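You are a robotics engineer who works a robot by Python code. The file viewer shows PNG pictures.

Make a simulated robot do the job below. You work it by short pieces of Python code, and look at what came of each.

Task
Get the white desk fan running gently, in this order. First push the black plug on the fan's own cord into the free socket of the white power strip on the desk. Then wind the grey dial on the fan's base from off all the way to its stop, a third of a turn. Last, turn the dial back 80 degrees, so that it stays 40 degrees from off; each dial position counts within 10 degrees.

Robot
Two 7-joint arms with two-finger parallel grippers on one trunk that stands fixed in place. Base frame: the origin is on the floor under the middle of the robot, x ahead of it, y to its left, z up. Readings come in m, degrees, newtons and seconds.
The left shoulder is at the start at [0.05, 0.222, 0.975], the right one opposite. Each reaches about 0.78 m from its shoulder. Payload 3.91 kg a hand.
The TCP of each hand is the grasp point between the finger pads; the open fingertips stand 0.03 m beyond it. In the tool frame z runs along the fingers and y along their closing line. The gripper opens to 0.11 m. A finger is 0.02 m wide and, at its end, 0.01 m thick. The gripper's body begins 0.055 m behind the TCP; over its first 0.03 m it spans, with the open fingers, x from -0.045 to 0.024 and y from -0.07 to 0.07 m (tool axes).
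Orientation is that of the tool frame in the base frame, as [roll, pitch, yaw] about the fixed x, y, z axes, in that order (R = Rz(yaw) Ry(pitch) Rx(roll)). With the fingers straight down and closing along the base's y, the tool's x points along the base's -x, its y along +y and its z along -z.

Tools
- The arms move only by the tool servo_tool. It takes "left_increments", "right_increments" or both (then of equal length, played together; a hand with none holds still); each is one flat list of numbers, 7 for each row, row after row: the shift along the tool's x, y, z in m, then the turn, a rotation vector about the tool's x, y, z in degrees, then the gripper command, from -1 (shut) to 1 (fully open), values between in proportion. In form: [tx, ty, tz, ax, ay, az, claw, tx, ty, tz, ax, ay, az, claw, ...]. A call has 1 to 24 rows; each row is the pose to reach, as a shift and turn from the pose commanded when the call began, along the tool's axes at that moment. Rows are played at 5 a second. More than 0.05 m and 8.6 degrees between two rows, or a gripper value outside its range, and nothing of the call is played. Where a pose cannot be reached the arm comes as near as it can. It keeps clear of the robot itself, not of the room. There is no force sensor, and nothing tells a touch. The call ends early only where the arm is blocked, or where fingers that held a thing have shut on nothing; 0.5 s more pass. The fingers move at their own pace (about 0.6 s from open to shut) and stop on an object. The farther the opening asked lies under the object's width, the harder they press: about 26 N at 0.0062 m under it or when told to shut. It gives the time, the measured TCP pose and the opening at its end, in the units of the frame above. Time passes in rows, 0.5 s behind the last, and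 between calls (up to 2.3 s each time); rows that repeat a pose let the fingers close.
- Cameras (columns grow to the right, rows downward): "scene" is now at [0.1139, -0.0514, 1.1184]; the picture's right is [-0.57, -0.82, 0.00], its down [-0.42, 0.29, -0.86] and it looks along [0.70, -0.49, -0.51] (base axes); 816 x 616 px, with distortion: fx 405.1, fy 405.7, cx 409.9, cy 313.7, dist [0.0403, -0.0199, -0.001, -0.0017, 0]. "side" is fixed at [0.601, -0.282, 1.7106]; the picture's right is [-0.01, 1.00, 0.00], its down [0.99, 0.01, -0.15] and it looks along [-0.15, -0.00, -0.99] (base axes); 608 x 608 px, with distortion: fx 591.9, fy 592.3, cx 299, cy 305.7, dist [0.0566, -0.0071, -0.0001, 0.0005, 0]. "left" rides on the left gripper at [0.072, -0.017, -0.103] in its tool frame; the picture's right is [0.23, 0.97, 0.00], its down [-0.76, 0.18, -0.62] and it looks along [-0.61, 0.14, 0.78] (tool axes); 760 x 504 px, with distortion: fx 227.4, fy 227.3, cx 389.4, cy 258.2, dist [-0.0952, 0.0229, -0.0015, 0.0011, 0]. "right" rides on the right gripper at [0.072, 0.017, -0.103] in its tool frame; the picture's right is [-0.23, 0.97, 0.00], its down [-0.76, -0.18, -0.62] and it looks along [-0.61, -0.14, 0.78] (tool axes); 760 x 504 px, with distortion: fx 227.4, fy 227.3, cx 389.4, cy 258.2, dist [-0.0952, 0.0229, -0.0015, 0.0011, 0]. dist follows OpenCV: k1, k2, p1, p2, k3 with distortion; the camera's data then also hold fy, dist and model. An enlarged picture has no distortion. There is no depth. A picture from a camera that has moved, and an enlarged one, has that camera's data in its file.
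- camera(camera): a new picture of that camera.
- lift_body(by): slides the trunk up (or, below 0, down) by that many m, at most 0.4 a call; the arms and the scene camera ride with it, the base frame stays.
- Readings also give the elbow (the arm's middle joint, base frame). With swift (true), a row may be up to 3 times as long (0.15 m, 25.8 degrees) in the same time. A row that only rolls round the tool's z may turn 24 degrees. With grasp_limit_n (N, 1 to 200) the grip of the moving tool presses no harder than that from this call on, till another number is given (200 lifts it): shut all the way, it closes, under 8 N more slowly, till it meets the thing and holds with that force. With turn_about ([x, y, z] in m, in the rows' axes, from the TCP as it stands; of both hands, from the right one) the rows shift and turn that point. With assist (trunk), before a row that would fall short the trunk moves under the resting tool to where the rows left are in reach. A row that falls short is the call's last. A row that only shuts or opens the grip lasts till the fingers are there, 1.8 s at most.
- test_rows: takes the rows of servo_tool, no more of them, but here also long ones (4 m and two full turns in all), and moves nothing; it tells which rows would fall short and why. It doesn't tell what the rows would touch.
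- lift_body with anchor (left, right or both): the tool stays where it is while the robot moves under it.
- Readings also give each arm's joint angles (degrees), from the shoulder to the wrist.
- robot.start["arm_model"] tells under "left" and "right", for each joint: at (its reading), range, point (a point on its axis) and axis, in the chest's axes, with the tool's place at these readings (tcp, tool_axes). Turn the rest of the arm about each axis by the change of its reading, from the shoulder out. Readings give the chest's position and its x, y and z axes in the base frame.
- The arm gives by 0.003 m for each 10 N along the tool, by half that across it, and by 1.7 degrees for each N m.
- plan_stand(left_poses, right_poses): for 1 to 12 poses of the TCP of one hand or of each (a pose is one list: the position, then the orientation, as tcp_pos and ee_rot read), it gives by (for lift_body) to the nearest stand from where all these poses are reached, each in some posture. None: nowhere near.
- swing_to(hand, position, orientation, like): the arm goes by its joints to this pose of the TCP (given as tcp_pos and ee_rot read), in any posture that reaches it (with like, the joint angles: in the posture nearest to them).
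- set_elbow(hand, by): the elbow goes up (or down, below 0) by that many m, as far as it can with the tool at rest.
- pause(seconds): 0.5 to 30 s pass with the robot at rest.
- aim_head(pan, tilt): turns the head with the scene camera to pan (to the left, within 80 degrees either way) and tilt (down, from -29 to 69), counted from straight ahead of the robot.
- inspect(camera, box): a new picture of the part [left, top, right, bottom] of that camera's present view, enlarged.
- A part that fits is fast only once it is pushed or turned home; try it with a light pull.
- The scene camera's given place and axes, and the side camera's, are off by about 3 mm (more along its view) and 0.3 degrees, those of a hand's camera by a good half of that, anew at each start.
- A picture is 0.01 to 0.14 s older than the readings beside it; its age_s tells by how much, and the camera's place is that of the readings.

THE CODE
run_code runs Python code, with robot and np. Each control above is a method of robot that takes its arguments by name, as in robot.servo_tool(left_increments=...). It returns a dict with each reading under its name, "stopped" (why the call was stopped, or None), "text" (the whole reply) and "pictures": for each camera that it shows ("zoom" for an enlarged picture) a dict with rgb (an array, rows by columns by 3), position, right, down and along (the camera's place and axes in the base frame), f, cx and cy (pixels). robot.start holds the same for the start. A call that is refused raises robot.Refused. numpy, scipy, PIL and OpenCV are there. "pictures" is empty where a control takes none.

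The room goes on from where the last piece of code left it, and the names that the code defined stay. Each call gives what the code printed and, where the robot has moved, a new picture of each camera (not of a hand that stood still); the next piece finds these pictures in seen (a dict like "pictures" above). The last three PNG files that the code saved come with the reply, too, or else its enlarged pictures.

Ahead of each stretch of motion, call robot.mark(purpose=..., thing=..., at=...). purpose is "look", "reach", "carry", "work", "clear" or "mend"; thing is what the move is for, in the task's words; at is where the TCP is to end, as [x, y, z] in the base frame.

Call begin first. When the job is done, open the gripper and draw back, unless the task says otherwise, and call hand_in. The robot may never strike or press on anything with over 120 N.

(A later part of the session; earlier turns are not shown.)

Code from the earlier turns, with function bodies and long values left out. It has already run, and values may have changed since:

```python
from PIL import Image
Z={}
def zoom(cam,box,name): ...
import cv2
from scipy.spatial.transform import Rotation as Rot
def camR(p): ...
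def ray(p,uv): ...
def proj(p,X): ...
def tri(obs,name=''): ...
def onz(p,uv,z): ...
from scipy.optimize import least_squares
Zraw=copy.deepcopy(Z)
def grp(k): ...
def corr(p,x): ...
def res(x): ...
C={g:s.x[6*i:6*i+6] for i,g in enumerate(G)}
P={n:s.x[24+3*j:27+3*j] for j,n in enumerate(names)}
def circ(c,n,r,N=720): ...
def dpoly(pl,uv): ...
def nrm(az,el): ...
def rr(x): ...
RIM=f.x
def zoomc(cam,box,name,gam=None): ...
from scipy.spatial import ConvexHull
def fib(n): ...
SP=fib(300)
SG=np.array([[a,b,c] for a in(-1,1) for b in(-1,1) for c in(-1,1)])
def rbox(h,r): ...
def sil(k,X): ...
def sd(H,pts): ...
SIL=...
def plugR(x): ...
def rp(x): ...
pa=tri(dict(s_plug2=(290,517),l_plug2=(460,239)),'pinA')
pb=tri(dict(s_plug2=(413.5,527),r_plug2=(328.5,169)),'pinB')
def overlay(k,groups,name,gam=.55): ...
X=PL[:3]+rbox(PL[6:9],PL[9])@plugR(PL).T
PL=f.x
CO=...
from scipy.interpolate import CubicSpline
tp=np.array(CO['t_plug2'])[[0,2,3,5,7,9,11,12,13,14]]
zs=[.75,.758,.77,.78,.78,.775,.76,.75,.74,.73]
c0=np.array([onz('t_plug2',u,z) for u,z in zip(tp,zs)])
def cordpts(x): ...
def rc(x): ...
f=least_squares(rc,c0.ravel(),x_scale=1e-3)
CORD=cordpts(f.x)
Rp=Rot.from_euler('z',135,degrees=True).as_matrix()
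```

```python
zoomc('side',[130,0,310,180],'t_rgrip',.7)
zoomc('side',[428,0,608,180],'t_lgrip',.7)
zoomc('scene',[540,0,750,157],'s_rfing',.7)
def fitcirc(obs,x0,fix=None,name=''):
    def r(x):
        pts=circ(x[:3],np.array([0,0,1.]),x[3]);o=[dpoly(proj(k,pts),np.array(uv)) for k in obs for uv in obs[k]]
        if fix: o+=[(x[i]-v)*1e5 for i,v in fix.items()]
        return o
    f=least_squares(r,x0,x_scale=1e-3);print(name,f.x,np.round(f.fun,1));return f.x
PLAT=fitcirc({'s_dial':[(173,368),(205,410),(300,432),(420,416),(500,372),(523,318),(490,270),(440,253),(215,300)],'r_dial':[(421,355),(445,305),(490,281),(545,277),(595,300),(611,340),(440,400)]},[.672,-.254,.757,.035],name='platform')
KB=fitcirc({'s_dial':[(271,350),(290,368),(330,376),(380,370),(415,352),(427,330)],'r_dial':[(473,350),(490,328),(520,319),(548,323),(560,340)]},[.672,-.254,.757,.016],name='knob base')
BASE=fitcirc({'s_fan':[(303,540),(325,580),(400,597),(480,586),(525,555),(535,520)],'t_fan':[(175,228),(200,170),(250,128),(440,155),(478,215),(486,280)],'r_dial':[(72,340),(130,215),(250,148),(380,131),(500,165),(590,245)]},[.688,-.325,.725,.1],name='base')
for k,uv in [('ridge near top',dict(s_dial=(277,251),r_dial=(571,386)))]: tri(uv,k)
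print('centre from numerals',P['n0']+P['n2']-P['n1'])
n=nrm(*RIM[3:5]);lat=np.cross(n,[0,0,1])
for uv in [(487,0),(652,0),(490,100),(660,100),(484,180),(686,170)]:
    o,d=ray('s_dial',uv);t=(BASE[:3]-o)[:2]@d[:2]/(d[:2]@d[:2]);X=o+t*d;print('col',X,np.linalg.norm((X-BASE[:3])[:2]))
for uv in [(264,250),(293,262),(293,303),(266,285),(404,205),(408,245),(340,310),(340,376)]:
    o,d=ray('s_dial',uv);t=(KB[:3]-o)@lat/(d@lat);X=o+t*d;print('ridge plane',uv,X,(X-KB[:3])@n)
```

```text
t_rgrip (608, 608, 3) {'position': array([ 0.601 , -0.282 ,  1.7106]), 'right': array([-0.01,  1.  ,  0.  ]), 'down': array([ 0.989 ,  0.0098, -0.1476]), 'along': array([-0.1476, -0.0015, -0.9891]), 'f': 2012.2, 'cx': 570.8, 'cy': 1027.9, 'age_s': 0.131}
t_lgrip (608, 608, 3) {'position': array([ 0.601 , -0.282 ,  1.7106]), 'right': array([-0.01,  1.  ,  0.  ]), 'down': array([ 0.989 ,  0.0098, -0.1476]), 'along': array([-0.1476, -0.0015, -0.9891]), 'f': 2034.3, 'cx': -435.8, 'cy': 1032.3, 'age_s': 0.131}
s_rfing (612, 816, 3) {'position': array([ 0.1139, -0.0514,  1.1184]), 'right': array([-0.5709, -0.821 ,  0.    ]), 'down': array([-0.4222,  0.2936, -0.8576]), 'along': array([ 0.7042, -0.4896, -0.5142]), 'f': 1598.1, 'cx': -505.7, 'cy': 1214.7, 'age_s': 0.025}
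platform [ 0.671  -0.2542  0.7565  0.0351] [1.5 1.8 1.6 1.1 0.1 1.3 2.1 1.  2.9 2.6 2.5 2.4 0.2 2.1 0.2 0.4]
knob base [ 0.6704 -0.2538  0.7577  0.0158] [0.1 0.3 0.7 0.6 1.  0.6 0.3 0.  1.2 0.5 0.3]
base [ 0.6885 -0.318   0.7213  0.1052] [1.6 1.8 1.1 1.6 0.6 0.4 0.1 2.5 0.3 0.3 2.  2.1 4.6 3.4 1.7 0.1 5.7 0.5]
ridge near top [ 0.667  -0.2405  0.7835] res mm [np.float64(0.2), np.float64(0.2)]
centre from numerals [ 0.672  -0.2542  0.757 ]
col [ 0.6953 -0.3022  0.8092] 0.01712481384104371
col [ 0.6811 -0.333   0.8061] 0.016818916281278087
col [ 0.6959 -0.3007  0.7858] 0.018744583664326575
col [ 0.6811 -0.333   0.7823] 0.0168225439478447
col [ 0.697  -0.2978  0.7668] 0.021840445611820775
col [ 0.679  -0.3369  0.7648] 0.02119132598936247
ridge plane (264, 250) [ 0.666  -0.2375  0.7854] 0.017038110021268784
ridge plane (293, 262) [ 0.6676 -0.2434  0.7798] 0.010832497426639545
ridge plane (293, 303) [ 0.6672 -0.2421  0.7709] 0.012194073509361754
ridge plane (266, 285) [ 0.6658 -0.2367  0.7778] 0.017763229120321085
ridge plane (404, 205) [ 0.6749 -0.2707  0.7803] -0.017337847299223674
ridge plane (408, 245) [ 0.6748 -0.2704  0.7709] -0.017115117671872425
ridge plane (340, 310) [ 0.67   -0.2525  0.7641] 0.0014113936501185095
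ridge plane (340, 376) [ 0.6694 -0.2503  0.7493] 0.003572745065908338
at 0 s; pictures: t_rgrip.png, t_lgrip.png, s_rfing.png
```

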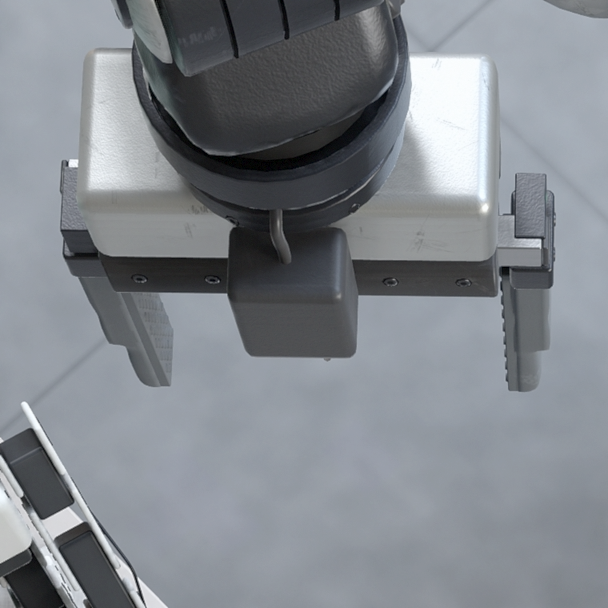

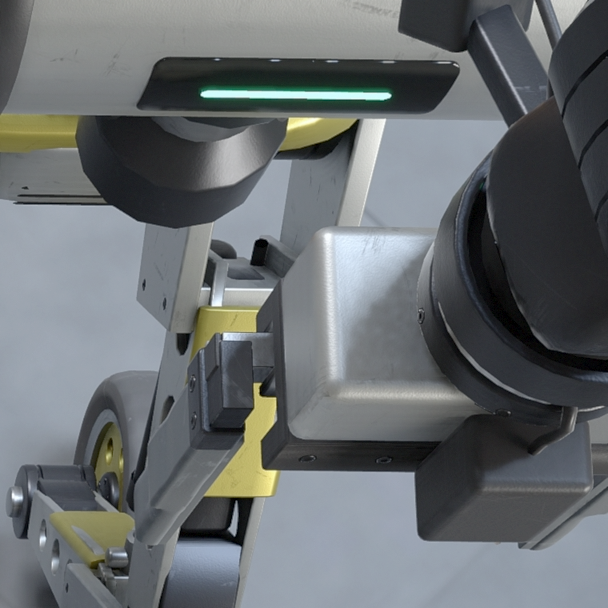

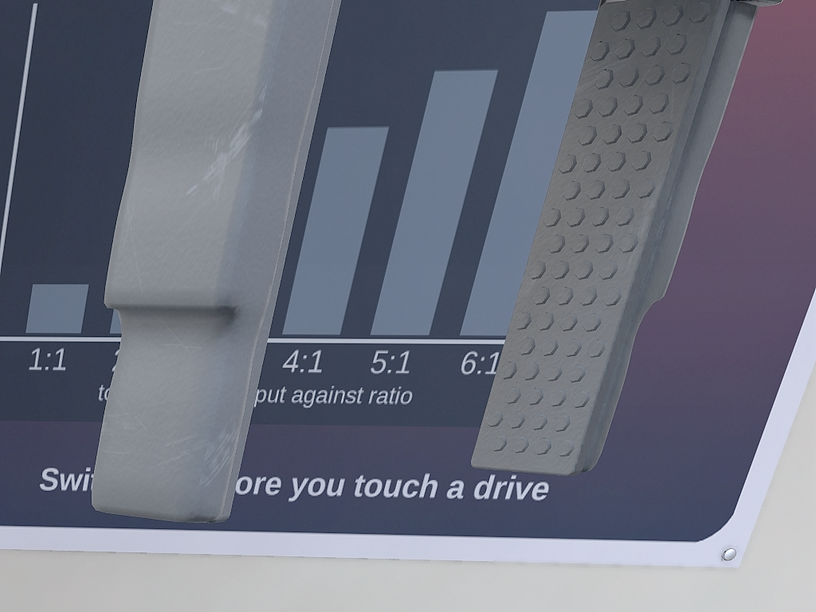

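```python
AM=robot.start['arm_model']['right']
q0=np.array(AM['at']);PT=np.array(AM['point']);AX=np.array(AM['axis']);AX/=np.linalg.norm(AX,axis=1)[:,None];RG=np.array(AM['range'])
TA=np.array(AM['tool_axes']).T
def fk(q,h=0.9751):
    R=np.eye(3);t=np.array([0,0,h]);pts=[]
    for i in range(7):
        pts.append(R@PT[i]+t)
        Ri=Rot.from_rotvec(AX[i]*np.radians(q[i]-q0[i])).as_matrix()
        t=t+R@(PT[i]-Ri@PT[i]);R=R@Ri
    return R@np.array(AM['tcp'])+t,R@TA,np.array(pts)
for e in (2,10,20,30,40,60):
    q=q0.copy();q[3]=e;p=fk(q)[2];print(e,np.linalg.norm(p[5]-p[1]))
def Rside(az,el):
    # hand lies at azimuth az, elevation el from the fingertips; camera underneath
    a,e=np.radians([az,el]);z=-nrm(a,e);x=np.array([np.sin(e)*np.cos(a),np.sin(e)*np.sin(a),-np.cos(e)]);return np.c_[x,np.cross(z,x),z]
def pose(p,R): return [float(v) for v in np.r_[p,Rot.from_matrix(R).as_euler('xyz',degrees=True)]]
DC=np.array([0.6705,-0.254,0.757])
def dialpose(az,el,back=0.02,hz=0.016):
    R=Rside(az,el);return DC+[0,0,hz]-R[:,2]*back,R
sh=np.array([0.05,-0.2222])
for el in (15,25,35):
  for az in (100,105,110,115,195,225):
    p,R=dialpose(az,el);w=p-R[:,2]*0.19
    r=robot.plan_stand(right_poses=[pose(p,R)]);print(el,az,round(np.linalg.norm(w[:2]-sh),3),round(w[2],3),r['text'][:150].replace('\n',' | '))
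SK=(P['h1']+P['h2'])/2
for th in (0,10,15,20,50,60):
    R=Rside(135,90-th);p=SK+[0,0,.014]-R[:,2]*.022;w=p-R[:,2]*.19
    r=robot.plan_stand(right_poses=[pose(p,R)]);print('socket',th,round(np.linalg.norm(w[:2]-sh),3),round(w[2],3),r['text'][:150].replace('\n',' | '))
```

```text
2 0.5861777763697725
10 0.5868316323352427
20 0.583630535157102
30 0.5759888735821743
40 0.5639648545892774
60 0.5271688142202191
15 100 0.609 0.827 by: None
15 105 0.591 0.827 by: None
15 110 0.574 0.827 by: None
15 115 0.556 0.827 by: None
15 195 0.433 0.827 by: 0.0
15 225 0.508 0.827 by: -0.1
25 100 0.608 0.862 by: None
25 105 0.591 0.862 by: None
25 110 0.575 0.862 by: None
25 115 0.558 0.862 by: None
25 195 0.444 0.862 by: 0.0
25 225 0.514 0.862 by: -0.1
35 100 0.606 0.893 by: None
35 105 0.591 0.893 by: None
35 110 0.576 0.893 by: None
35 115 0.562 0.893 by: None
35 195 0.461 0.893 by: 0.0
35 225 0.522 0.893 by: -0.1
socket 0 0.62 0.978 by: None
socket 10 0.584 0.975 by: None
socket 15 0.567 0.971 by: None
socket 20 0.55 0.965 by: 0.0
socket 50 0.465 0.902 by: 0.0
socket 60 0.445 0.872 by: 0.0
at 0 s; pictures: scene, side
```

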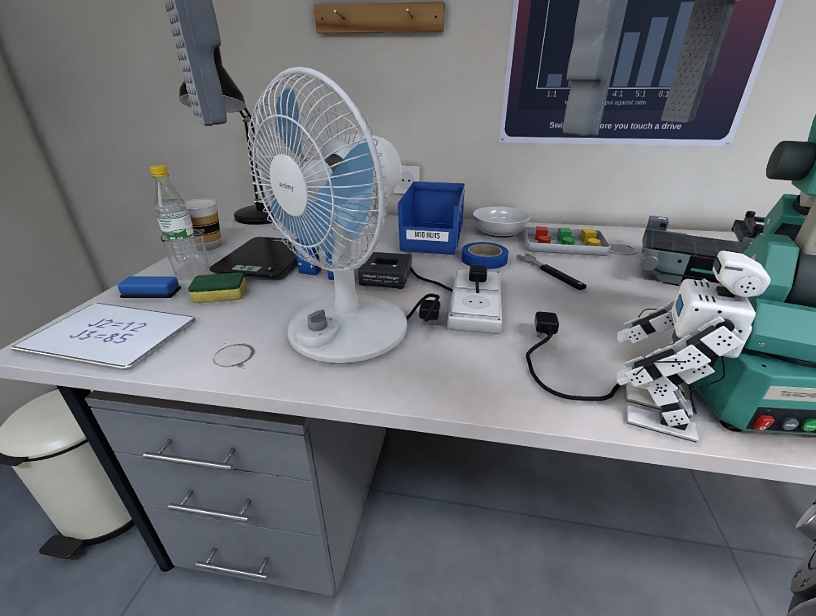

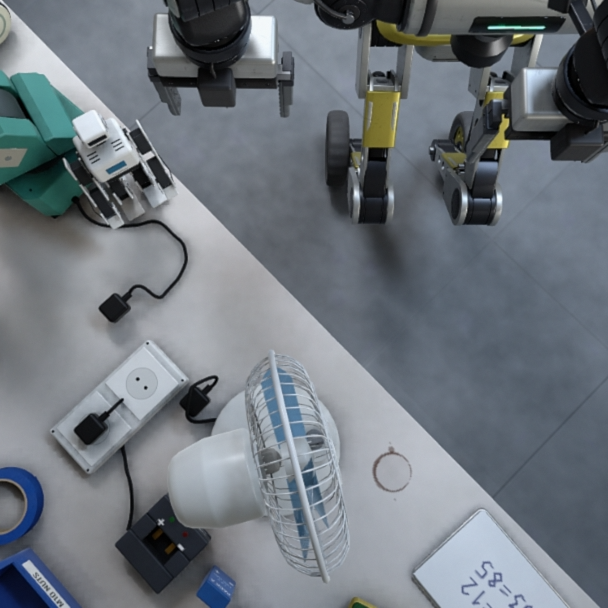

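```python
ST=dict(robot.start)
def rd(r): return np.array(r['right_tcp_pos']),Rot.from_euler('xyz',r['right_ee_rot'],degrees=True).as_matrix()
CMD=list(rd(ST))
def rows(poses,base=None):
    p0,R0=base or CMD;o=[]
    for p,R,g in poses: o+=list(R0.T@(p-p0))+list(Rot.from_matrix(R0.T@R).as_rotvec(degrees=True))+[g]
    return [float(v) for v in o]
PC=PL[:3].copy()
for el in (35,45):
    R=Rside(135,el)
    r=robot.test_rows(right_increments=rows([(PC-R[:,2]*.12,R,0),(PC-R[:,2]*.022,R,0),(SK+[0,0,.04]-R[:,2]*.022,R,0),(SK+[0,0,.012]-R[:,2]*.022,R,0)]));print(r['text'])
print(r.keys())
for azs in [(180,200,210,220,230),(180,150,130,125,120,115,110)]:
    r=robot.test_rows(right_increments=rows([(*dialpose(a,35),0) for a in azs]));print(azs,r['text'])
for az in (117,120,123,126,130,230,235):
    p,R=dialpose(az,30);print(az,robot.plan_stand(right_poses=[pose(p,R)])['text'])
```

```text
every row is in reach
every row is in reach
dict_keys(['stopped', 'text', 'every row is in reach', 'pictures'])
(180, 200, 210, 220, 230) right hand would fall short: row 1, 3, 4, 5 (row 1: joint 1, 2 at its end (1 is at the shoulder); short by 0.006 m and 1.0 degrees; another posture of the arm reaches the last pose; with assist the robot looks for a place from which the rows are in reach)
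(180, 150, 130, 125, 120, 115, 110) right hand would fall short: row 1, 2, 3, 4, 5, 6, 7 (row 1: joint 1, 2 at its end (1 is at the shoulder); short by 0.006 m and 1.0 degrees; another posture of the arm reaches the last pose; with assist the robot looks for a place from which the rows are in reach)
117 by: -0.1
120 by: -0.1
123 by: -0.1
126 by: -0.1
130 by: -0.1
230 by: -0.1
235 by: -0.1
at 0 s; pictures: scene, side
```

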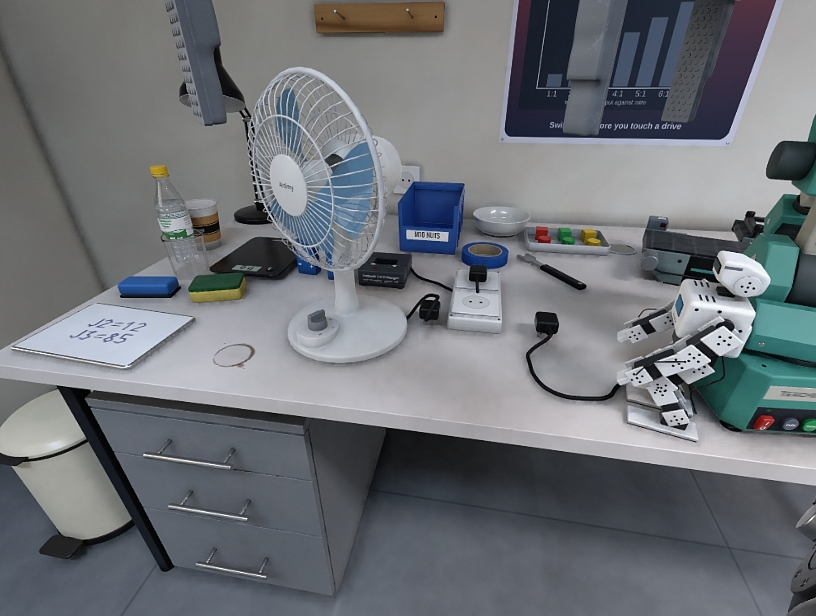

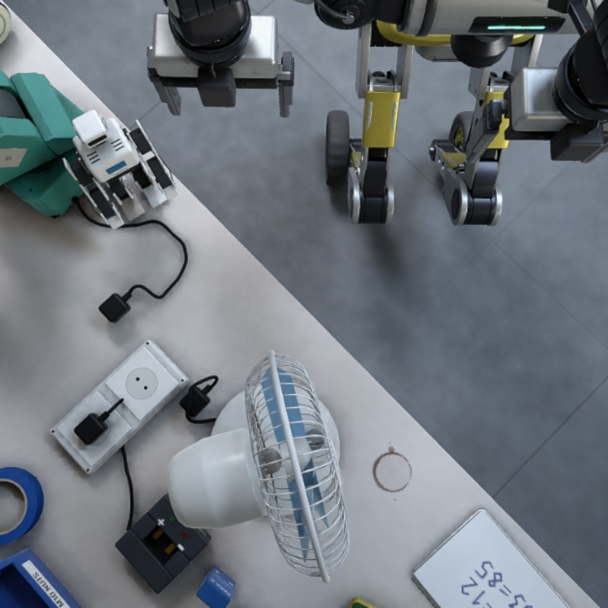

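```python
def ik(p,R,qs,h=0.9751,fix=None,w=2e-4):
    def r(q):
        t,Rq,_=fk(q,h);o=np.r_[(t-p)*10,Rot.from_matrix(Rq@R.T).as_rotvec()*2,(q-qs)*w]
        if fix: o=np.r_[o,[(q[i]-v)*.02 for i,v in fix.items()]]
        return o
    f=least_squares(r,np.clip(qs,RG[:,0]+.5,RG[:,1]-.5),bounds=(RG[:,0],RG[:,1]));return f.x,np.linalg.norm(f.fun[:6])
rng=np.random.default_rng(0)
def fam(p,R,h,j2):
    out=[]
    for i in range(10):
        qs=np.array([40,j2,0,70,rng.uniform(-160,160),rng.uniform(-100,100),rng.uniform(-170,170)])
        q,e=ik(p,R,qs,h,{1:j2},1e-6)
        if e<5e-3 and all(np.abs(q-o).max()>5 for o in out): out.append(q)
    return out
R=Rside(135,40)
for h in (0.975,0.885):
  for j2 in (10,35,60):
    for q in fam(PC-R[:,2]*.022,R,h,j2): print('plug',h,np.round(q),fk(q,h)[2][3])
for az in (225,180,118):
  for j2 in (10,35,60):
    for q in fam(*dialpose(az,30),0.885,j2): print('dial',az,np.round(q),fk(q,0.885)[2][3])
```

```text
plug 0.975 [  39.   10.    9.   81.  157.   77. -151.] [ 0.2477 -0.2769  0.7584]
plug 0.975 [ 39.  10.   9.  81. -23. -77.  29.] [ 0.2477 -0.2769  0.7584]
plug 0.975 [ 42.  35. -24.  81.   3. -82.  55.] [ 0.2301 -0.3863  0.8029]
plug 0.885 [  48.   10.    9.   84.  156.   88. -158.] [ 0.2821 -0.277   0.7059]
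plug 0.885 [ 48.  10.   9.  84. -24. -88.  22.] [ 0.2821 -0.277   0.7059]
plug 0.885 [ 51.  35. -22.  84.   5. -92.  48.] [ 0.2556 -0.3869  0.745 ]
dial 225 [ 58.  10.  18.  64.  42. -90. -53.] [ 0.307  -0.2801  0.7452]
dial 225 [  58.   10.   18.   64. -138.   90.  127.] [ 0.307  -0.2801  0.7452]
dial 225 [ 59.  35. -25.  64.  82. -67. -41.] [ 0.2729 -0.3861  0.7735]
dial 225 [ 59.  35. -25.  64. -98.  67. 139.] [ 0.2729 -0.3861  0.7735]
dial 180 [ 45.  10.  -4.  91.   9. -75.   4.] [ 0.2702 -0.2724  0.6902]
dial 180 [ 54.  35. -36.  91.  26. -66.  32.] [ 0.2632 -0.3833  0.7525]
dial 180 [  54.   35.  -36.   91. -154.   66. -148.] [ 0.2632 -0.3833  0.7525]
dial 118 [  93.   10.  -99.   48. -142.   96.  -81.] [ 0.3463 -0.2545  0.8968]
dial 118 [  86.   10.  -81.   48.   21. -100.   92.] [ 0.3459 -0.2545  0.8653]
dial 118 [  86.   10.  -81.   48. -159.  100.  -88.] [ 0.3459 -0.2545  0.8654]
at 0 s; pictures: none, as the robot has not moved
```

```python
nF=nrm(RIM[3],0);latF=np.cross(nF,[0,0,1]);CF=RIM[:3].copy();DESK=0.7195
e1=onz('side0',(175,186),DESK);e2=onz('side0',(495,498),DESK);en=np.cross(e2-e1,[0,0,1]);en/=np.linalg.norm(en);print('edge',e1,e2,en)
def sdcyl(X,c,ax,r,lo,hi,rr=0):
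    d=X-c;a=d@ax;ra=np.linalg.norm(d-np.outer(a,ax),axis=1)
    q=np.c_[ra-(r-rr),np.abs(a-(lo+hi)/2)-((hi-lo)/2-rr)]
    return np.minimum(q.max(1),0)+np.linalg.norm(np.maximum(q,0),axis=1)-rr
ZU=np.array([0,0,1.])
toy=tri(dict(scene0=(741,272),side0=(90,130)),'toy head');toyh=tri(dict(scene0=(620,378),side0=(168,190)),'toy hand')
def env(X):
    q=np.c_[-(X-e1)@en,X[:,2]-DESK]
    return dict(cage=sdcyl(X,CF,nF,.137,-.047,.047,.015),motor=sdcyl(X,CF,nF,.058,-.15,-.04,.01),col=sdcyl(X,BASE[:3],ZU,.02,0,.22),
      base=sdcyl(X,BASE[:3],ZU,.106,0,.022,.005),desk=np.minimum(q.max(1),0)+np.linalg.norm(np.maximum(q,0),axis=1),
      toy=sdcyl(X,np.array([0.26,-0.56,DESK]),ZU,.09,0,.23))
def boxpts(lo,hi,n=7): return np.array(np.meshgrid(*[np.linspace(a,b,n) for a,b in zip(lo,hi)])).reshape(3,-1).T
def gparts(gap):
    g=gap/2;F=np.r_[boxpts([-.01,g,0],[.01,g+.01,.03]),boxpts([-.011,g,-.05],[.011,g+.015,0]),boxpts([-.015,g,-.07],[.015,g+.016,-.045])]
    return dict(fing=(np.r_[F,F*[1,-1,1]],0),body=(boxpts([-.024,-.055,-.11],[.024,.055,-.055],15),0),block=(boxpts([-.046,-.017,-.11],[-.02,.017,-.06]),0),
     cam=(np.array([[.08,.019,-.113]]),.027),wrist=(np.array([[0,0,z] for z in np.linspace(-.13,-.19,5)]),.04))
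def clear(p,R,gap,q=None,h=.9751,n=3):
    parts={k:(p+X@R.T,r) for k,(X,r) in gparts(gap).items()}
    if q is not None:
        J=fk(q,h)[2];parts['fore']=(np.linspace(J[3],J[5],12),.045);parts['upper']=(np.linspace(J[1],J[3],12),.05)
    o=[]
    for k,(X,r) in parts.items():
        for e,d in env(X).items(): o.append((round(float(d.min()-r)*1000),k,e))
    return sorted(o)[:n]
def plugpose(c,el,az=135.3):
    R=Rside(az,el);e=np.radians(el);hz=-.007+.01*np.sin(e)+.01*np.cos(e)
    return c+[0,0,hz]-R[:,2]*.02,R
qn=np.array([40,22,-8,81,-10,-80,42.])
for el in (30,35,40,45):
  for nm,c in (('pick',PC),('lift',PC+[0,0,.042]),('hover',SK+[0,0,.04]),('in',SK+[0,0,.012])):
    p,R=plugpose(c,el);q,e=ik(p,R,qn);print(el,nm,np.round(q),clear(p,R,.04,q,n=4))
p,R=plugpose(PC,37);pre=p-R[:,2]*.09
qpre,e=ik(pre,R,qn);print(pre,qpre)
for t in np.linspace(0,1,11):
    q=q0+(qpre-q0)*t;a,b,J=fk(q);print(round(t,1),a,J[3],J[5],clear(a,b,.11,q,n=2))
```

```text
edge [ 0.2465 -0.4988  0.7195] [0.7609 0.0354 0.7195] [ 0.7204 -0.6936  0.    ]
toy head [ 0.2428 -0.5725  0.9308] res mm [np.float64(1.7), np.float64(1.7)]
toy hand [ 0.285  -0.4897  0.797 ] res mm [np.float64(4.5), np.float64(4.5)]
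30 pick [ 34.  24.  -9.  85. -17. -74.  48.] [(8, 'cam', 'desk'), (14, 'fing', 'base'), (24, 'fing', 'desk'), (31, 'body', 'base')]
30 lift [ 37.  24.  -9.  87. -15. -79.  44.] [(10, 'body', 'cage'), (25, 'wrist', 'cage'), (28, 'block', 'cage'), (30, 'fore', 'cage')]
30 hover [ 32.  33.   0.  87.  -6. -72.  38.] [(36, 'fore', 'toy'), (46, 'upper', 'toy'), (50, 'cam', 'desk'), (63, 'fore', 'desk')]
30 in [ 30.  32.  -0.  86.  -7. -69.  40.] [(22, 'cam', 'desk'), (38, 'fing', 'desk'), (38, 'fore', 'toy'), (51, 'upper', 'toy')]
35 pick [ 36.  24.  -8.  83. -13. -77.  44.] [(14, 'fing', 'base'), (22, 'cam', 'desk'), (24, 'fing', 'desk'), (32, 'body', 'cage')]
35 lift [ 40.  24.  -8.  85. -12. -83.  41.] [(1, 'body', 'cage'), (17, 'wrist', 'cage'), (19, 'fore', 'cage'), (28, 'block', 'cage')]
35 hover [ 36.  33.   1.  85.  -3. -77.  35.] [(35, 'fore', 'toy'), (43, 'upper', 'toy'), (63, 'cam', 'desk'), (66, 'fing', 'desk')]
35 in [ 33.  32.   0.  84.  -4. -73.  37.] [(35, 'cam', 'desk'), (37, 'fore', 'toy'), (38, 'fing', 'desk'), (48, 'upper', 'toy')]
40 pick [ 39.  23.  -7.  81.  -9. -81.  41.] [(13, 'fing', 'base'), (24, 'body', 'cage'), (24, 'fing', 'desk'), (25, 'fore', 'cage')]
40 lift [ 43.  24.  -7.  83.  -8. -86.  39.] [(-2, 'body', 'cage'), (8, 'wrist', 'cage'), (9, 'fore', 'cage'), (29, 'block', 'cage')]
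40 hover [ 39.  33.   1.  82.   0. -81.  32.] [(36, 'fore', 'toy'), (41, 'upper', 'toy'), (66, 'fing', 'desk'), (67, 'fore', 'cage')]
40 in [ 36.  32.   1.  81.  -1. -78.  34.] [(36, 'fore', 'toy'), (38, 'fing', 'desk'), (45, 'upper', 'toy'), (49, 'cam', 'desk')]
45 pick [ 42.  23.  -6.  78.  -6. -85.  39.] [(13, 'fing', 'base'), (13, 'fore', 'cage'), (18, 'wrist', 'cage'), (20, 'body', 'cage')]
45 lift [ 46.  23.  -6.  80.  -6. -90.  36.] [(-1, 'body', 'cage'), (0, 'fore', 'cage'), (0, 'wrist', 'cage'), (30, 'block', 'cage')]
45 hover [ 43.  32.   1.  79.   2. -85.  30.] [(36, 'fore', 'toy'), (40, 'upper', 'toy'), (64, 'fore', 'cage'), (66, 'fing', 'desk')]
45 in [ 40.  32.   1.  78.   2. -82.  31.] [(36, 'fore', 'toy'), (38, 'fing', 'desk'), (44, 'upper', 'toy'), (62, 'cam', 'desk')]
[ 0.5529 -0.3835  0.824 ] [ 35.003   22.0969  -8.6448 101.7921 -13.2725 -96.5192  41.2461]
0.0 [ 0.2835 -0.3617  1.1127] [ 0.0445 -0.4503  1.1672] [ 0.2835 -0.3617  1.3027] [(140, 'fing', 'toy'), (197, 'upper', 'toy')]
0.1 [ 0.3409 -0.3512  1.0996] [ 0.0435 -0.4822  1.1212] [ 0.2841 -0.4192  1.2677] [(129, 'fing', 'toy'), (165, 'upper', 'toy')]
0.2 [ 0.3935 -0.3475  1.1138] [ 0.0479 -0.5048  1.0705] [ 0.2898 -0.4637  1.2227] [(127, 'upper', 'toy'), (128, 'fore', 'toy')]
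0.3 [ 0.4371 -0.3637  1.141 ] [ 0.0582 -0.5173  1.0176] [ 0.3013 -0.4931  1.1713] [(77, 'fore', 'toy'), (85, 'upper', 'toy')]
0.4 [ 0.4713 -0.4024  1.1617] [ 0.0739 -0.5193  0.9646] [ 0.3184 -0.5061  1.1175] [(23, 'fore', 'toy'), (52, 'upper', 'toy')]
0.5 [ 0.4987 -0.4547  1.1584] [ 0.0945 -0.5107  0.9139] [ 0.3401 -0.5024  1.0654] [(-25, 'fore', 'toy'), (33, 'upper', 'toy')]
0.6 [ 0.5227 -0.5035  1.1223] [ 0.119  -0.4918  0.8677] [ 0.3649 -0.4824  1.0186] [(-57, 'fore', 'toy'), (17, 'upper', 'toy')]
0.7 [ 0.5443 -0.5297  1.0557] [ 0.1459 -0.4632  0.8279] [ 0.3905 -0.4474  0.9805] [(-31, 'fore', 'toy'), (10, 'upper', 'toy')]
0.8 [ 0.5609 -0.5189  0.9715] [ 0.1738 -0.426   0.796 ] [ 0.4142 -0.3995  0.9535] [(8, 'fore', 'toy'), (19, 'upper', 'toy')]
0.9 [ 0.5661 -0.4675  0.8883] [ 0.2007 -0.3816  0.773 ] [ 0.4333 -0.3415  0.9392] [(29, 'fing', 'cage'), (32, 'body', 'cage')]
1.0 [ 0.5529 -0.3835  0.824 ] [ 0.225  -0.3314  0.7596] [ 0.445  -0.2767  0.9383] [(17, 'fing', 'cage'), (20, 'body', 'cage')]
at 0 s; pictures: none, as the robot has not moved
```

```python
zoomc('side',[0,50,200,250],'t_toy',.8)
zoomc('scene',[560,240,816,450],'s_toy',.8)
for uv in [(310,48),(285,60),(268,80),(257,108),(255,150),(262,215),(305,430),(335,515),(358,552),(395,570),(432,576),(330,40),(365,45),(395,65),(415,100),(435,160),(492,365),(506,450),(507,510),(490,545),(460,567),(252,218),(170,237),(120,258),(85,283),(68,320),(72,380),(92,435),(120,457),(190,456),(300,428)]:
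    X=onz('t_fan',uv,CF[2])-CF;print(uv,round(X@nF*1000),round(X@latF*1000))
```

```text
t_toy (608, 608, 3) {'position': array([ 0.601 , -0.282 ,  1.7106]), 'right': array([-0.01,  1.  ,  0.  ]), 'down': array([ 0.989 ,  0.0098, -0.1476]), 'along': array([-0.1476, -0.0015, -0.9891]), 'f': 1819.6, 'cx': 907.9, 'cy': 776.5, 'age_s': 0.131}
s_toy (612, 816, 3) {'position': array([ 0.1139, -0.0514,  1.1184]), 'right': array([-0.5709, -0.821 ,  0.    ]), 'down': array([-0.4222,  0.2936, -0.8576]), 'along': array([ 0.7042, -0.4896, -0.5142]), 'f': 1189.8, 'cx': -396.2, 'cy': 214.7, 'age_s': 0.025}
(310, 48) -6 -125
(285, 60) -19 -122
(268, 80) -30 -115
(257, 108) -39 -103
(255, 150) -44 -83
(262, 215) -48 -51
(305, 430) -52 53
(335, 515) -48 94
(358, 552) -41 113
(395, 570) -26 125
(432, 576) -10 132
(330, 40) 5 -127
(365, 45) 21 -120
(395, 65) 33 -106
(415, 100) 39 -87
(435, 160) 41 -56
(492, 365) 43 46
(506, 450) 39 86
(507, 510) 33 112
(490, 545) 21 126
(460, 567) 4 132
(252, 218) -53 -51
(170, 237) -95 -52
(120, 258) -121 -48
(85, 283) -140 -41
(68, 320) -152 -26
(72, 380) -156 2
(92, 435) -152 29
(120, 457) -141 43
(190, 456) -109 51
(300, 428) -54 51
at 0 s; pictures: t_toy.png, s_toy.png
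```

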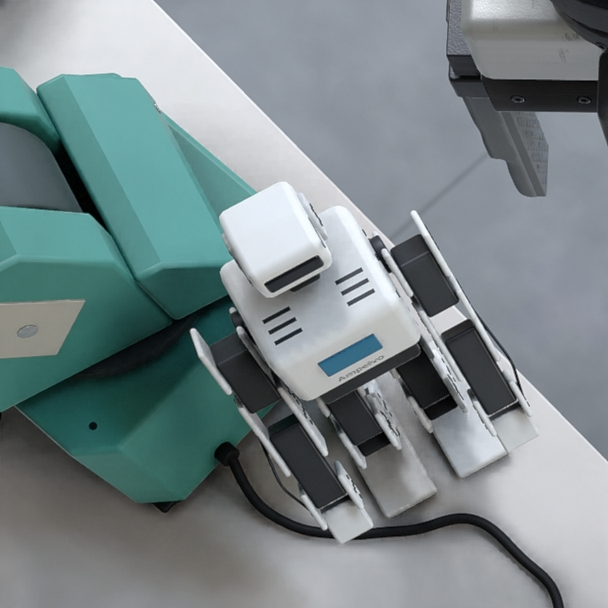

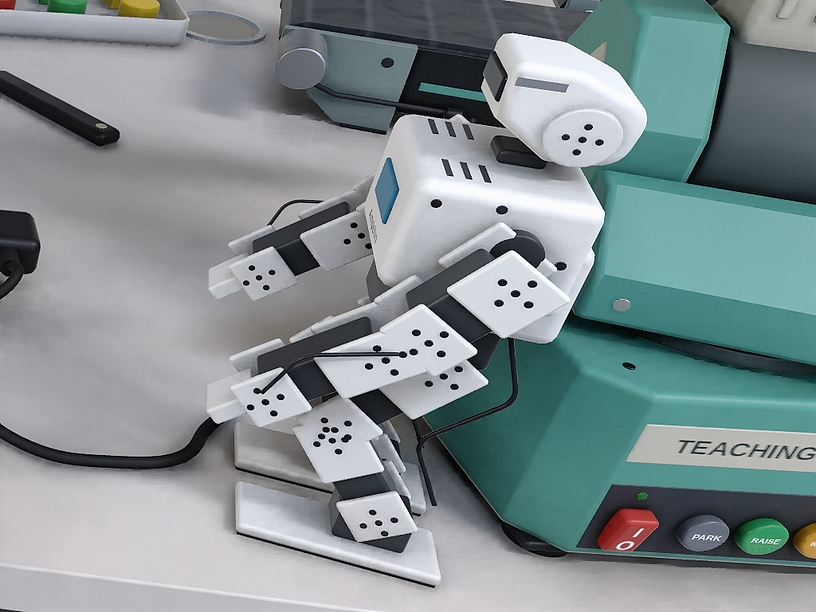

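```python
tsh=tri(dict(s_toy=(571,301),t_toy=(415,212)),'toy shoulder');th=tri(dict(s_toy=(207,385),t_toy=(537,432)),'toy hand');tf=tri(dict(s_toy=(503,75),t_toy=(322,260)),'toy face')
def sdcap(X,a,b,r):
    a=np.array(a,float);b=np.array(b,float);d=b-a;t=np.clip((X-a)@d/(d@d),0,1);return np.linalg.norm(X-a-np.outer(t,d),axis=1)-r
def env(X):
    q=np.c_[-(X-e1)@en,X[:,2]-DESK]
    return dict(cage=sdcyl(X,CF,nF,.135,-.051,.043,.035),cageS=sdcyl(X,CF,nF,.135,-.051,.043,0)+.01,motor=sdcyl(X,CF,nF,.053,-.157,-.04,.01),col=sdcyl(X,BASE[:3],ZU,.02,0,.22),
      base=sdcyl(X,BASE[:3],ZU,.106,0,.022,.005),desk=np.minimum(q.max(1),0)+np.linalg.norm(np.maximum(q,0),axis=1),
      toy=np.min([sdcap(X,toy,toy-[0,0,.02],.04),sdcap(X,[.25,-.56,.86],[.27,-.55,.74],.06),sdcap(X,tsh,th,.025)],0),
      green=sdcap(X,[.22,-.73,.75],[.22,-.73,1.15],.11),lhand=sdcap(X,LH,LH+[0,0,.2],.085))
LH=np.array(ST['left_tcp_pos'])
for el in (30,33,36):
  for d in ([0,0,0],[0,0,16],[0,12,38],[-15,12,38],[15,12,38],[-10,30,40]):
    p,R=plugpose(PC+Rp@d/1000,el);q,e=ik(p,R,qn);print(el,d,np.round(q),clear(p,R,.036,q,n=4))
EL=33
p,R=plugpose(PC,EL)
best=[]
for tx in (.40,.44,.48):
 for ty in (-.38,-.33):
  for tz in (.86,.92,.98):
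   for az,el in ((135,33),(150,33),(165,25)):
    for j2 in (5,20,40):
     Rm=Rside(az,el);q,e=ik(np.array([tx,ty,tz]),Rm,np.array([30,j2,-10,115,0,-90,30.]),fix={1:j2},w=1e-6)
     if e>5e-3 or (np.minimum(q-RG[:,0],RG[:,1]-q)<5).any(): continue
     c=min(clear(*fk(q0+(q-q0)*t)[:2],.11,q0+(q-q0)*t,n=1)[0] for t in np.linspace(.3,1,8))
     best.append((c,tx,ty,tz,az,el,np.round(q)))
best.sort(key=lambda b:-b[0][0])
for b in best[:25]: print(b)
```

```text
toy shoulder [ 0.2036 -0.5231  0.8804] res mm [np.float64(1.3), np.float64(1.3)]
toy hand [ 0.2896 -0.4746  0.8092] res mm [np.float64(0.7), np.float64(0.7)]
toy face [ 0.2555 -0.546   0.9411] res mm [np.float64(1.5), np.float64(1.5)]
30 [0, 0, 0] [ 34.  24.  -9.  85. -17. -74.  48.] [(8, 'cam', 'desk'), (15, 'fing', 'base'), (24, 'fing', 'desk'), (31, 'body', 'base')]
30 [0, 0, 16] [ 35.  24.  -9.  86. -17. -76.  46.] [(24, 'cam', 'desk'), (24, 'fing', 'base'), (32, 'body', 'cage'), (40, 'fing', 'desk')]
30 [0, 12, 38] [ 35.  26.  -8.  89. -14. -78.  44.] [(25, 'body', 'cage'), (32, 'body', 'cageS'), (40, 'wrist', 'cage'), (43, 'fore', 'cage')]
30 [-15, 12, 38] [ 37.  26.  -7.  85. -14. -76.  43.] [(25, 'body', 'cage'), (27, 'body', 'cageS'), (36, 'fore', 'cage'), (36, 'wrist', 'cage')]
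30 [15, 12, 38] [ 34.  25.  -8.  93. -15. -81.  44.] [(28, 'body', 'cage'), (38, 'body', 'cageS'), (45, 'wrist', 'cage'), (46, 'cam', 'desk')]
30 [-10, 30, 40] [ 35.  28.  -5.  89. -12. -77.  42.] [(38, 'body', 'cage'), (39, 'body', 'cageS'), (48, 'cam', 'desk'), (50, 'fore', 'toy')]
33 [0, 0, 0] [ 35.  24.  -8.  84. -15. -76.  46.] [(15, 'fing', 'base'), (16, 'cam', 'desk'), (24, 'fing', 'desk'), (35, 'body', 'base')]
33 [0, 0, 16] [ 37.  24.  -8.  85. -14. -78.  44.] [(24, 'fing', 'base'), (27, 'body', 'cage'), (32, 'cam', 'desk'), (35, 'body', 'cageS')]
33 [0, 12, 38] [ 37.  25.  -7.  88. -12. -81.  42.] [(21, 'body', 'cage'), (27, 'body', 'cageS'), (35, 'wrist', 'cage'), (36, 'fore', 'cage')]
33 [-15, 12, 38] [ 39.  26.  -7.  84. -12. -79.  41.] [(21, 'body', 'cageS'), (23, 'body', 'cage'), (29, 'fore', 'cage'), (31, 'wrist', 'cage')]
33 [15, 12, 38] [ 35.  25.  -7.  92. -13. -83.  42.] [(23, 'body', 'cage'), (33, 'body', 'cageS'), (40, 'wrist', 'cage'), (44, 'fore', 'cage')]
33 [-10, 30, 40] [ 36.  27.  -5.  88. -10. -80.  40.] [(34, 'body', 'cageS'), (36, 'body', 'cage'), (46, 'fore', 'cage'), (47, 'wrist', 'cage')]
36 [0, 0, 0] [ 37.  24.  -8.  83. -12. -78.  44.] [(15, 'fing', 'base'), (24, 'fing', 'desk'), (25, 'cam', 'desk'), (35, 'body', 'cage')]
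36 [0, 0, 16] [ 38.  24.  -8.  84. -12. -80.  43.] [(23, 'body', 'cage'), (24, 'fing', 'base'), (29, 'fore', 'cage'), (30, 'body', 'cageS')]
36 [0, 12, 38] [ 39.  25.  -6.  87. -10. -83.  40.] [(19, 'body', 'cage'), (22, 'body', 'cageS'), (30, 'fore', 'cage'), (30, 'wrist', 'cage')]
36 [-15, 12, 38] [ 41.  26.  -6.  83. -10. -81.  40.] [(17, 'body', 'cageS'), (22, 'body', 'cage'), (23, 'fore', 'cage'), (26, 'wrist', 'cage')]
36 [15, 12, 38] [ 37.  25.  -6.  90. -11. -86.  41.] [(19, 'body', 'cage'), (27, 'body', 'cageS'), (35, 'wrist', 'cage'), (38, 'fore', 'cage')]
36 [-10, 30, 40] [ 38.  27.  -5.  87.  -8. -82.  39.] [(31, 'body', 'cageS'), (34, 'body', 'cage'), (40, 'fore', 'cage'), (42, 'wrist', 'cage')]
((16, 'fore', 'toy'), 0.44, -0.38, 0.92, 165, 25, array([ 16.,  40.,  16., 137.,  25., -92.,  26.]))
((15, 'fore', 'toy'), 0.44, -0.38, 0.86, 165, 25, array([  1.,  40.,  16., 137.,  20., -78.,  30.]))
((9, 'fore', 'toy'), 0.44, -0.38, 0.86, 150, 33, array([  16.,   40.,    2.,  134.,   10., -101.,   41.]))
((9, 'fore', 'toy'), 0.44, -0.38, 0.92, 165, 25, array([  23.,   20.,   21.,  137.,   15., -100.,    5.]))
((8, 'fore', 'toy'), 0.44, -0.38, 0.86, 165, 25, array([  8.,  20.,  21., 137.,  15., -85.,   9.]))
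((8, 'fore', 'toy'), 0.44, -0.33, 0.86, 150, 33, array([  23.,   40.,  -12.,  137.,    5., -108.,   49.]))
((7, 'fore', 'toy'), 0.48, -0.38, 0.92, 165, 25, array([ 22.,  40.,   8., 129.,  22., -89.,  26.]))
((5, 'fore', 'toy'), 0.44, -0.38, 0.86, 165, 25, array([ 15.,   5.,  27., 137.,  10., -88.,  -8.]))
((5, 'fore', 'toy'), 0.44, -0.38, 0.98, 165, 25, array([  33.,   40.,   13.,  134.,   28., -105.,   23.]))
((5, 'fore', 'toy'), 0.48, -0.38, 0.86, 165, 25, array([ 10.,  40.,   8., 129.,  18., -77.,  30.]))
((5, 'fing', 'cage'), 0.48, -0.33, 0.86, 165, 25, array([ 15.,  40.,  -4., 132.,  10., -83.,  38.]))
((5, 'fing', 'cage'), 0.48, -0.33, 0.92, 165, 25, array([ 28.,  40.,  -4., 133.,  17., -94.,  34.]))
((4, 'fore', 'toy'), 0.44, -0.38, 0.86, 150, 33, array([  22.,    5.,   17.,  134.,  -12., -100.,    4.]))
((4, 'fore', 'toy'), 0.44, -0.38, 0.86, 150, 33, array([  18.,   20.,   10.,  134.,   -3., -102.,   20.]))
((4, 'fore', 'toy'), 0.44, -0.33, 0.86, 150, 33, array([  21.,    5.,    5.,  137.,  -19., -103.,   12.]))
((3, 'fore', 'toy'), 0.44, -0.38, 0.92, 165, 25, array([  30.,    5.,   27.,  137.,    6., -103.,  -12.]))
((3, 'fore', 'toy'), 0.44, -0.33, 0.86, 150, 33, array([  20.,   20.,   -2.,  137.,   -9., -107.,   27.]))
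((3, 'fore', 'toy'), 0.48, -0.33, 0.86, 165, 25, array([ 18.,   5.,  12., 132.,  -1., -86.,   2.]))
((2, 'fore', 'toy'), 0.44, -0.38, 0.86, 135, 33, array([  24.,    5.,    8.,  131.,  -29., -102.,   16.]))
((2, 'fore', 'toy'), 0.48, -0.38, 0.92, 165, 25, array([ 27.,  20.,  16., 129.,  12., -95.,   6.]))
((2, 'fore', 'toy'), 0.48, -0.33, 0.92, 165, 25, array([ 31.,   5.,  13., 133.,  -2., -98.,  -2.]))
((1, 'upper', 'toy'), 0.44, -0.33, 0.98, 165, 25, array([  39.,   40.,    0.,  138.,   24., -109.,   32.]))
((1, 'fore', 'toy'), 0.48, -0.33, 0.86, 165, 25, array([ 15.,  20.,   6., 132.,   4., -85.,  17.]))
((1, 'fore', 'toy'), 0.48, -0.33, 0.92, 165, 25, array([ 28.,  20.,   6., 133.,   6., -98.,  14.]))
((0, 'fore', 'toy'), 0.48, -0.38, 0.86, 150, 33, array([ 23.,  40.,  -4., 126.,   9., -97.,  42.]))
at 0 s; pictures: none, as the robot has not moved
```

```python
from scipy.optimize import minimize
EL=34
pG,RGp=plugpose(PC,EL)
pre=pG+Rp@[.085,.008,.02]
qpre,e=ik(pre,RGp,qn,fix={1:18},w=1e-6);print(pre,qpre,e,clear(pre,RGp,.11,qpre,n=5))
def pathc(qa,qb,N=9):
    o=[]
    for t in np.linspace(0,1,N):
        q=qa+(qb-qa)*t;a,b,J=fk(q);o.append((a,clear(a,b,.11,q,n=40),J))
    return o
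def cost(qm):
    o=pathc(q0,qm,6)+pathc(qm,qpre,7)[1:]
    L=np.linalg.norm(np.diff([a for a,_,_ in o],axis=0),axis=1).sum()
    pen=sum(max(0,(65 if c[2] in('toy','green','lhand') else 25)-c[0])**2 for _,cs,_ in o for c in cs)
    return L+pen*1e-4+(np.linalg.norm(qm-q0)+np.linalg.norm(qpre-qm))*.002
qm=(q0+qpre)/2;qm[3]=125;cb=cost(qm)
import time;t0=time.time();sg=10
while time.time()-t0<40:
    qq=np.clip(qm+rng.normal(size=7)*rng.choice([2,5,10]),RG[:,0]+8,RG[:,1]-8);c=cost(qq)
    if c<cb: qm,cb=qq,c
print(qm,cb)
for a,c,J in pathc(q0,qm,6)+pathc(qm,qpre,9): print(a,J[3],J[5],c[:2])
```

```text
[ 0.5378 -0.3791  0.7888] [ 26.2829  18.      -5.6151 105.3399 -20.1763 -90.0075  41.1367] 1.0267810045548297e-09 [(20, 'fing', 'base'), (40, 'cam', 'desk'), (44, 'fing', 'desk'), (58, 'body', 'cage'), (58, 'fing', 'cage')]
[-11.3437  57.1159   4.6862 136.     -12.2676 -15.1762 -57.4333] 1.4749730730345063
[ 0.2835 -0.3617  1.1127] [ 0.0445 -0.4503  1.1672] [ 0.2835 -0.3617  1.3027] [(171, 'fing', 'lhand'), (171, 'upper', 'green')]
[ 0.3444 -0.3162  1.0384] [ 0.061  -0.4909  1.1041] [ 0.3166 -0.4026  1.2053] [(123, 'fore', 'green'), (127, 'upper', 'green')]
[ 0.3845 -0.2633  1.0023] [ 0.0693 -0.5144  1.0317] [ 0.3304 -0.4145  1.1038] [(92, 'fore', 'toy'), (101, 'fore', 'green')]
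[ 0.4143 -0.2336  0.9908] [ 0.068  -0.5193  0.9555] [ 0.3251 -0.4001  1.011 ] [(44, 'fore', 'toy'), (79, 'fing', 'cageS')]
[ 0.4366 -0.235   0.9741] [ 0.0572 -0.5052  0.8811] [ 0.3036 -0.3657  0.9373] [(22, 'fore', 'toy'), (46, 'fing', 'cageS')]
[ 0.4433 -0.2507  0.9295] [ 0.038  -0.473   0.8141] [ 0.2711 -0.3202  0.8893] [(65, 'fore', 'toy'), (72, 'fing', 'cage')]
[ 0.4433 -0.2507  0.9295] [ 0.038  -0.473   0.8141] [ 0.2711 -0.3202  0.8893] [(65, 'fore', 'toy'), (72, 'fing', 'cage')]
[ 0.4716 -0.2962  0.9235] [ 0.0488 -0.4582  0.7927] [ 0.2877 -0.3253  0.8856] [(57, 'fing', 'cage'), (59, 'fing', 'cageS')]
[ 0.4926 -0.3373  0.9117] [ 0.0632 -0.4416  0.7734] [ 0.3051 -0.3277  0.8821] [(36, 'fing', 'cage'), (46, 'fing', 'cageS')]
[ 0.5077 -0.3711  0.8946] [ 0.0805 -0.4233  0.7569] [ 0.3236 -0.3269  0.8793] [(48, 'fing', 'cageS'), (49, 'fing', 'cage')]
[ 0.5186 -0.3952  0.8733] [ 0.1005 -0.4035  0.7437] [ 0.343  -0.3227  0.8778] [(59, 'fore', 'toy'), (70, 'cam', 'desk')]
[ 0.5265 -0.4081  0.8498] [ 0.1224 -0.3823  0.7341] [ 0.3633 -0.3149  0.8781] [(48, 'cam', 'desk'), (63, 'fing', 'base')]
[ 0.5321 -0.4094  0.8263] [ 0.1457 -0.36    0.7285] [ 0.3843 -0.3033  0.8807] [(35, 'cam', 'desk'), (44, 'fing', 'base')]
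[ 0.5359 -0.3994  0.8052] [ 0.1696 -0.3366  0.7269] [ 0.4053 -0.2877  0.8863] [(29, 'fing', 'base'), (33, 'cam', 'desk')]
[ 0.5378 -0.3791  0.7888] [ 0.1934 -0.3123  0.7296] [ 0.4258 -0.2684  0.8951] [(20, 'fing', 'base'), (40, 'cam', 'desk')]
at 0 s; pictures: none, as the robot has not moved
```

```python
GS=np.array([[0,.06,.02,.015],[0,-.06,.02,.015],[0,.06,-.03,.02],[0,-.06,-.03,.02],[0,.04,-.08,.04],[0,-.04,-.08,.04],[-.025,0,-.085,.03],[.08,.019,-.113,.027],[0,0,-.14,.04]])
def fastc(q,h=.9751):
    a,b,J=fk(q,h);X=np.r_[a+GS[:,:3]@b.T,np.linspace(J[3],J[5],9),np.linspace(J[1],J[3],4)];r=np.r_[GS[:,3],[.045]*9,[.05]*4]
    return a,{k:round(float((d-r).min())*1000) for k,d in env(X).items()}
pre=pG+Rp@[.11,.01,.03]
qpre,e=ik(pre,RGp,qn,fix={1:18},w=1e-6);print(pre,qpre)
def ev(qm):
    o=[fastc(q) for q in np.r_[np.linspace(q0,qm,9),np.linspace(qm,qpre,6)[1:]]]
    L=np.linalg.norm(np.diff([a for a,_ in o],axis=0),axis=1).sum()
    m={k:min(c[k] for _,c in o) for k in o[0][1]}
    return L+(np.linalg.norm(qm-q0)+np.linalg.norm(qpre-qm))*.002+sum(max(0,(60 if k in('toy','green','lhand') else 45 if k[:4]=='cage' else 25)-v)**2 for k,v in m.items())*5e-4,L,m
qm,e=ik(np.array([.46,-.40,1.02]),Rside(150,10),np.array([45,35,0,120,0,-70,10.]),fix={1:35},w=1e-6);cb=ev(qm);print(qm,cb)
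t0=time.time()
while time.time()-t0<30:
    qq=np.clip(qm+rng.normal(size=7)*rng.choice([1,3,8]),RG[:,0]+8,RG[:,1]-8);c=ev(qq)
    if c[0]<cb[0]: qm,cb=qq,c
print(qm,cb)
for a,c,J in pathc(q0,qm,9)+pathc(qm,qpre,6): print(a,J[3],J[5],c[:2])
```

```text
[ 0.5187 -0.3629  0.7988] [ 25.0348  18.      -7.3306 110.9982 -20.9489 -94.887   41.3948]
[ 36.644   35.       4.6706 132.3668   0.9203 -96.8193  24.542 ] (np.float64(4.21996295357535), np.float64(0.7920700663367548), {'cage': 11, 'cageS': 16, 'motor': 89, 'col': 82, 'base': 32, 'desk': 53, 'toy': 1, 'green': 92, 'lhand': 123})
[  0.5816  69.4195   5.5316 136.     -13.7967 -65.2709   8.0584] (np.float64(1.6978054285394824), np.float64(0.6810850209924645), {'cage': 41, 'cageS': 48, 'motor': 119, 'col': 82, 'base': 32, 'desk': 53, 'toy': 34, 'green': 99, 'lhand': 109})
[ 0.2835 -0.3617  1.1127] [ 0.0445 -0.4503  1.1672] [ 0.2835 -0.3617  1.3027] [(171, 'fing', 'lhand'), (171, 'upper', 'green')]
[ 0.3402 -0.3264  1.0781] [ 0.0509 -0.4733  1.136 ] [ 0.2985 -0.3837  1.2544] [(139, 'fing', 'lhand'), (144, 'fore', 'green')]
[ 0.3866 -0.2895  1.068 ] [ 0.0567 -0.4921  1.1019] [ 0.3095 -0.3972  1.2042] [(125, 'fore', 'green'), (129, 'fing', 'lhand')]
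[ 0.423  -0.2654  1.077 ] [ 0.0617 -0.5062  1.0655] [ 0.316  -0.4022  1.154 ] [(101, 'fing', 'cageS'), (103, 'fing', 'cage')]
[ 0.4505 -0.2634  1.0932] [ 0.0657 -0.5154  1.0275] [ 0.3181 -0.3991  1.1058] [(75, 'fing', 'cage'), (80, 'fing', 'cageS')]
[ 0.4695 -0.2853  1.1024] [ 0.0687 -0.5196  0.9885] [ 0.3156 -0.3889  1.0611] [(54, 'fing', 'cage'), (64, 'fing', 'cageS')]
[ 0.4786 -0.3243  1.092 ] [ 0.0706 -0.5186  0.9492] [ 0.3088 -0.3726  1.0216] [(41, 'fing', 'cage'), (48, 'fing', 'cageS')]
[ 0.4747 -0.3683  1.056 ] [ 0.0713 -0.5126  0.9103] [ 0.298  -0.3517  0.9882] [(33, 'fore', 'toy'), (47, 'fing', 'cage')]
[ 0.4542 -0.4037  0.997 ] [ 0.0709 -0.5015  0.8725] [ 0.2835 -0.3278  0.9619] [(33, 'fore', 'toy'), (60, 'upper', 'toy')]
[ 0.4542 -0.4037  0.997 ] [ 0.0709 -0.5015  0.8725] [ 0.2835 -0.3278  0.9619] [(33, 'fore', 'toy'), (60, 'upper', 'toy')]
[ 0.4606 -0.4414  0.9627] [ 0.0843 -0.4782  0.8259] [ 0.304  -0.3351  0.9467] [(34, 'fore', 'toy'), (57, 'cam', 'toy')]
[ 0.47   -0.4571  0.9185] [ 0.1049 -0.4464  0.7862] [ 0.3273 -0.3322  0.9304] [(42, 'fore', 'toy'), (58, 'cam', 'toy')]
[ 0.4837 -0.4485  0.8717] [ 0.1306 -0.4072  0.7554] [ 0.3532 -0.3177  0.916 ] [(54, 'fore', 'toy'), (72, 'cam', 'desk')]
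[ 0.5008 -0.4162  0.8297] [ 0.1592 -0.3618  0.7352] [ 0.3804 -0.2909  0.9066] [(54, 'cam', 'desk'), (70, 'fing', 'base')]
[ 0.5187 -0.3629  0.7988] [ 0.188  -0.3118  0.7263] [ 0.4067 -0.2521  0.9051] [(32, 'fing', 'base'), (54, 'fing', 'desk')]
at 0 s; pictures: none, as the robot has not moved
```

```python
def upd(r,quiet=False):
    global ST
    ST=r
    if not quiet: print({k:r[k] for k in r if k.startswith('right') or k in('stopped','time','chest position')})
pm,Rm,_=fk(qm)
robot.mark(purpose='reach',thing="black plug on the fan's cord",at=[float(v) for v in pG])
ps=pose(pm,Rm)
r=robot.swing_to(hand='right',position=ps[:3],orientation=ps[3:],like=[float(v) for v in qm]);upd(r)
qa=np.array(r['right_joint angles'])
if r['stopped'] is None and np.abs(qa-qm).max()<12:
    ps=pose(pre,RGp)
    r=robot.swing_to(hand='right',position=ps[:3],orientation=ps[3:],like=[float(v) for v in qpre]);upd(r)
    CMD=[pre.copy(),RGp.copy()]
else: CMD=[pm,Rm]
print(r['text'],ps)
```

```text
Traceback (most recent call last):
  File "code19", line 9, in <module>
    r=robot.swing_to(hand='right',position=ps[:3],orientation=ps[3:],like=[float(v) for v in qm]);upd(r)
Refused: it found no way there; nothing moved
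at 0 s; pictures: scene, side
```

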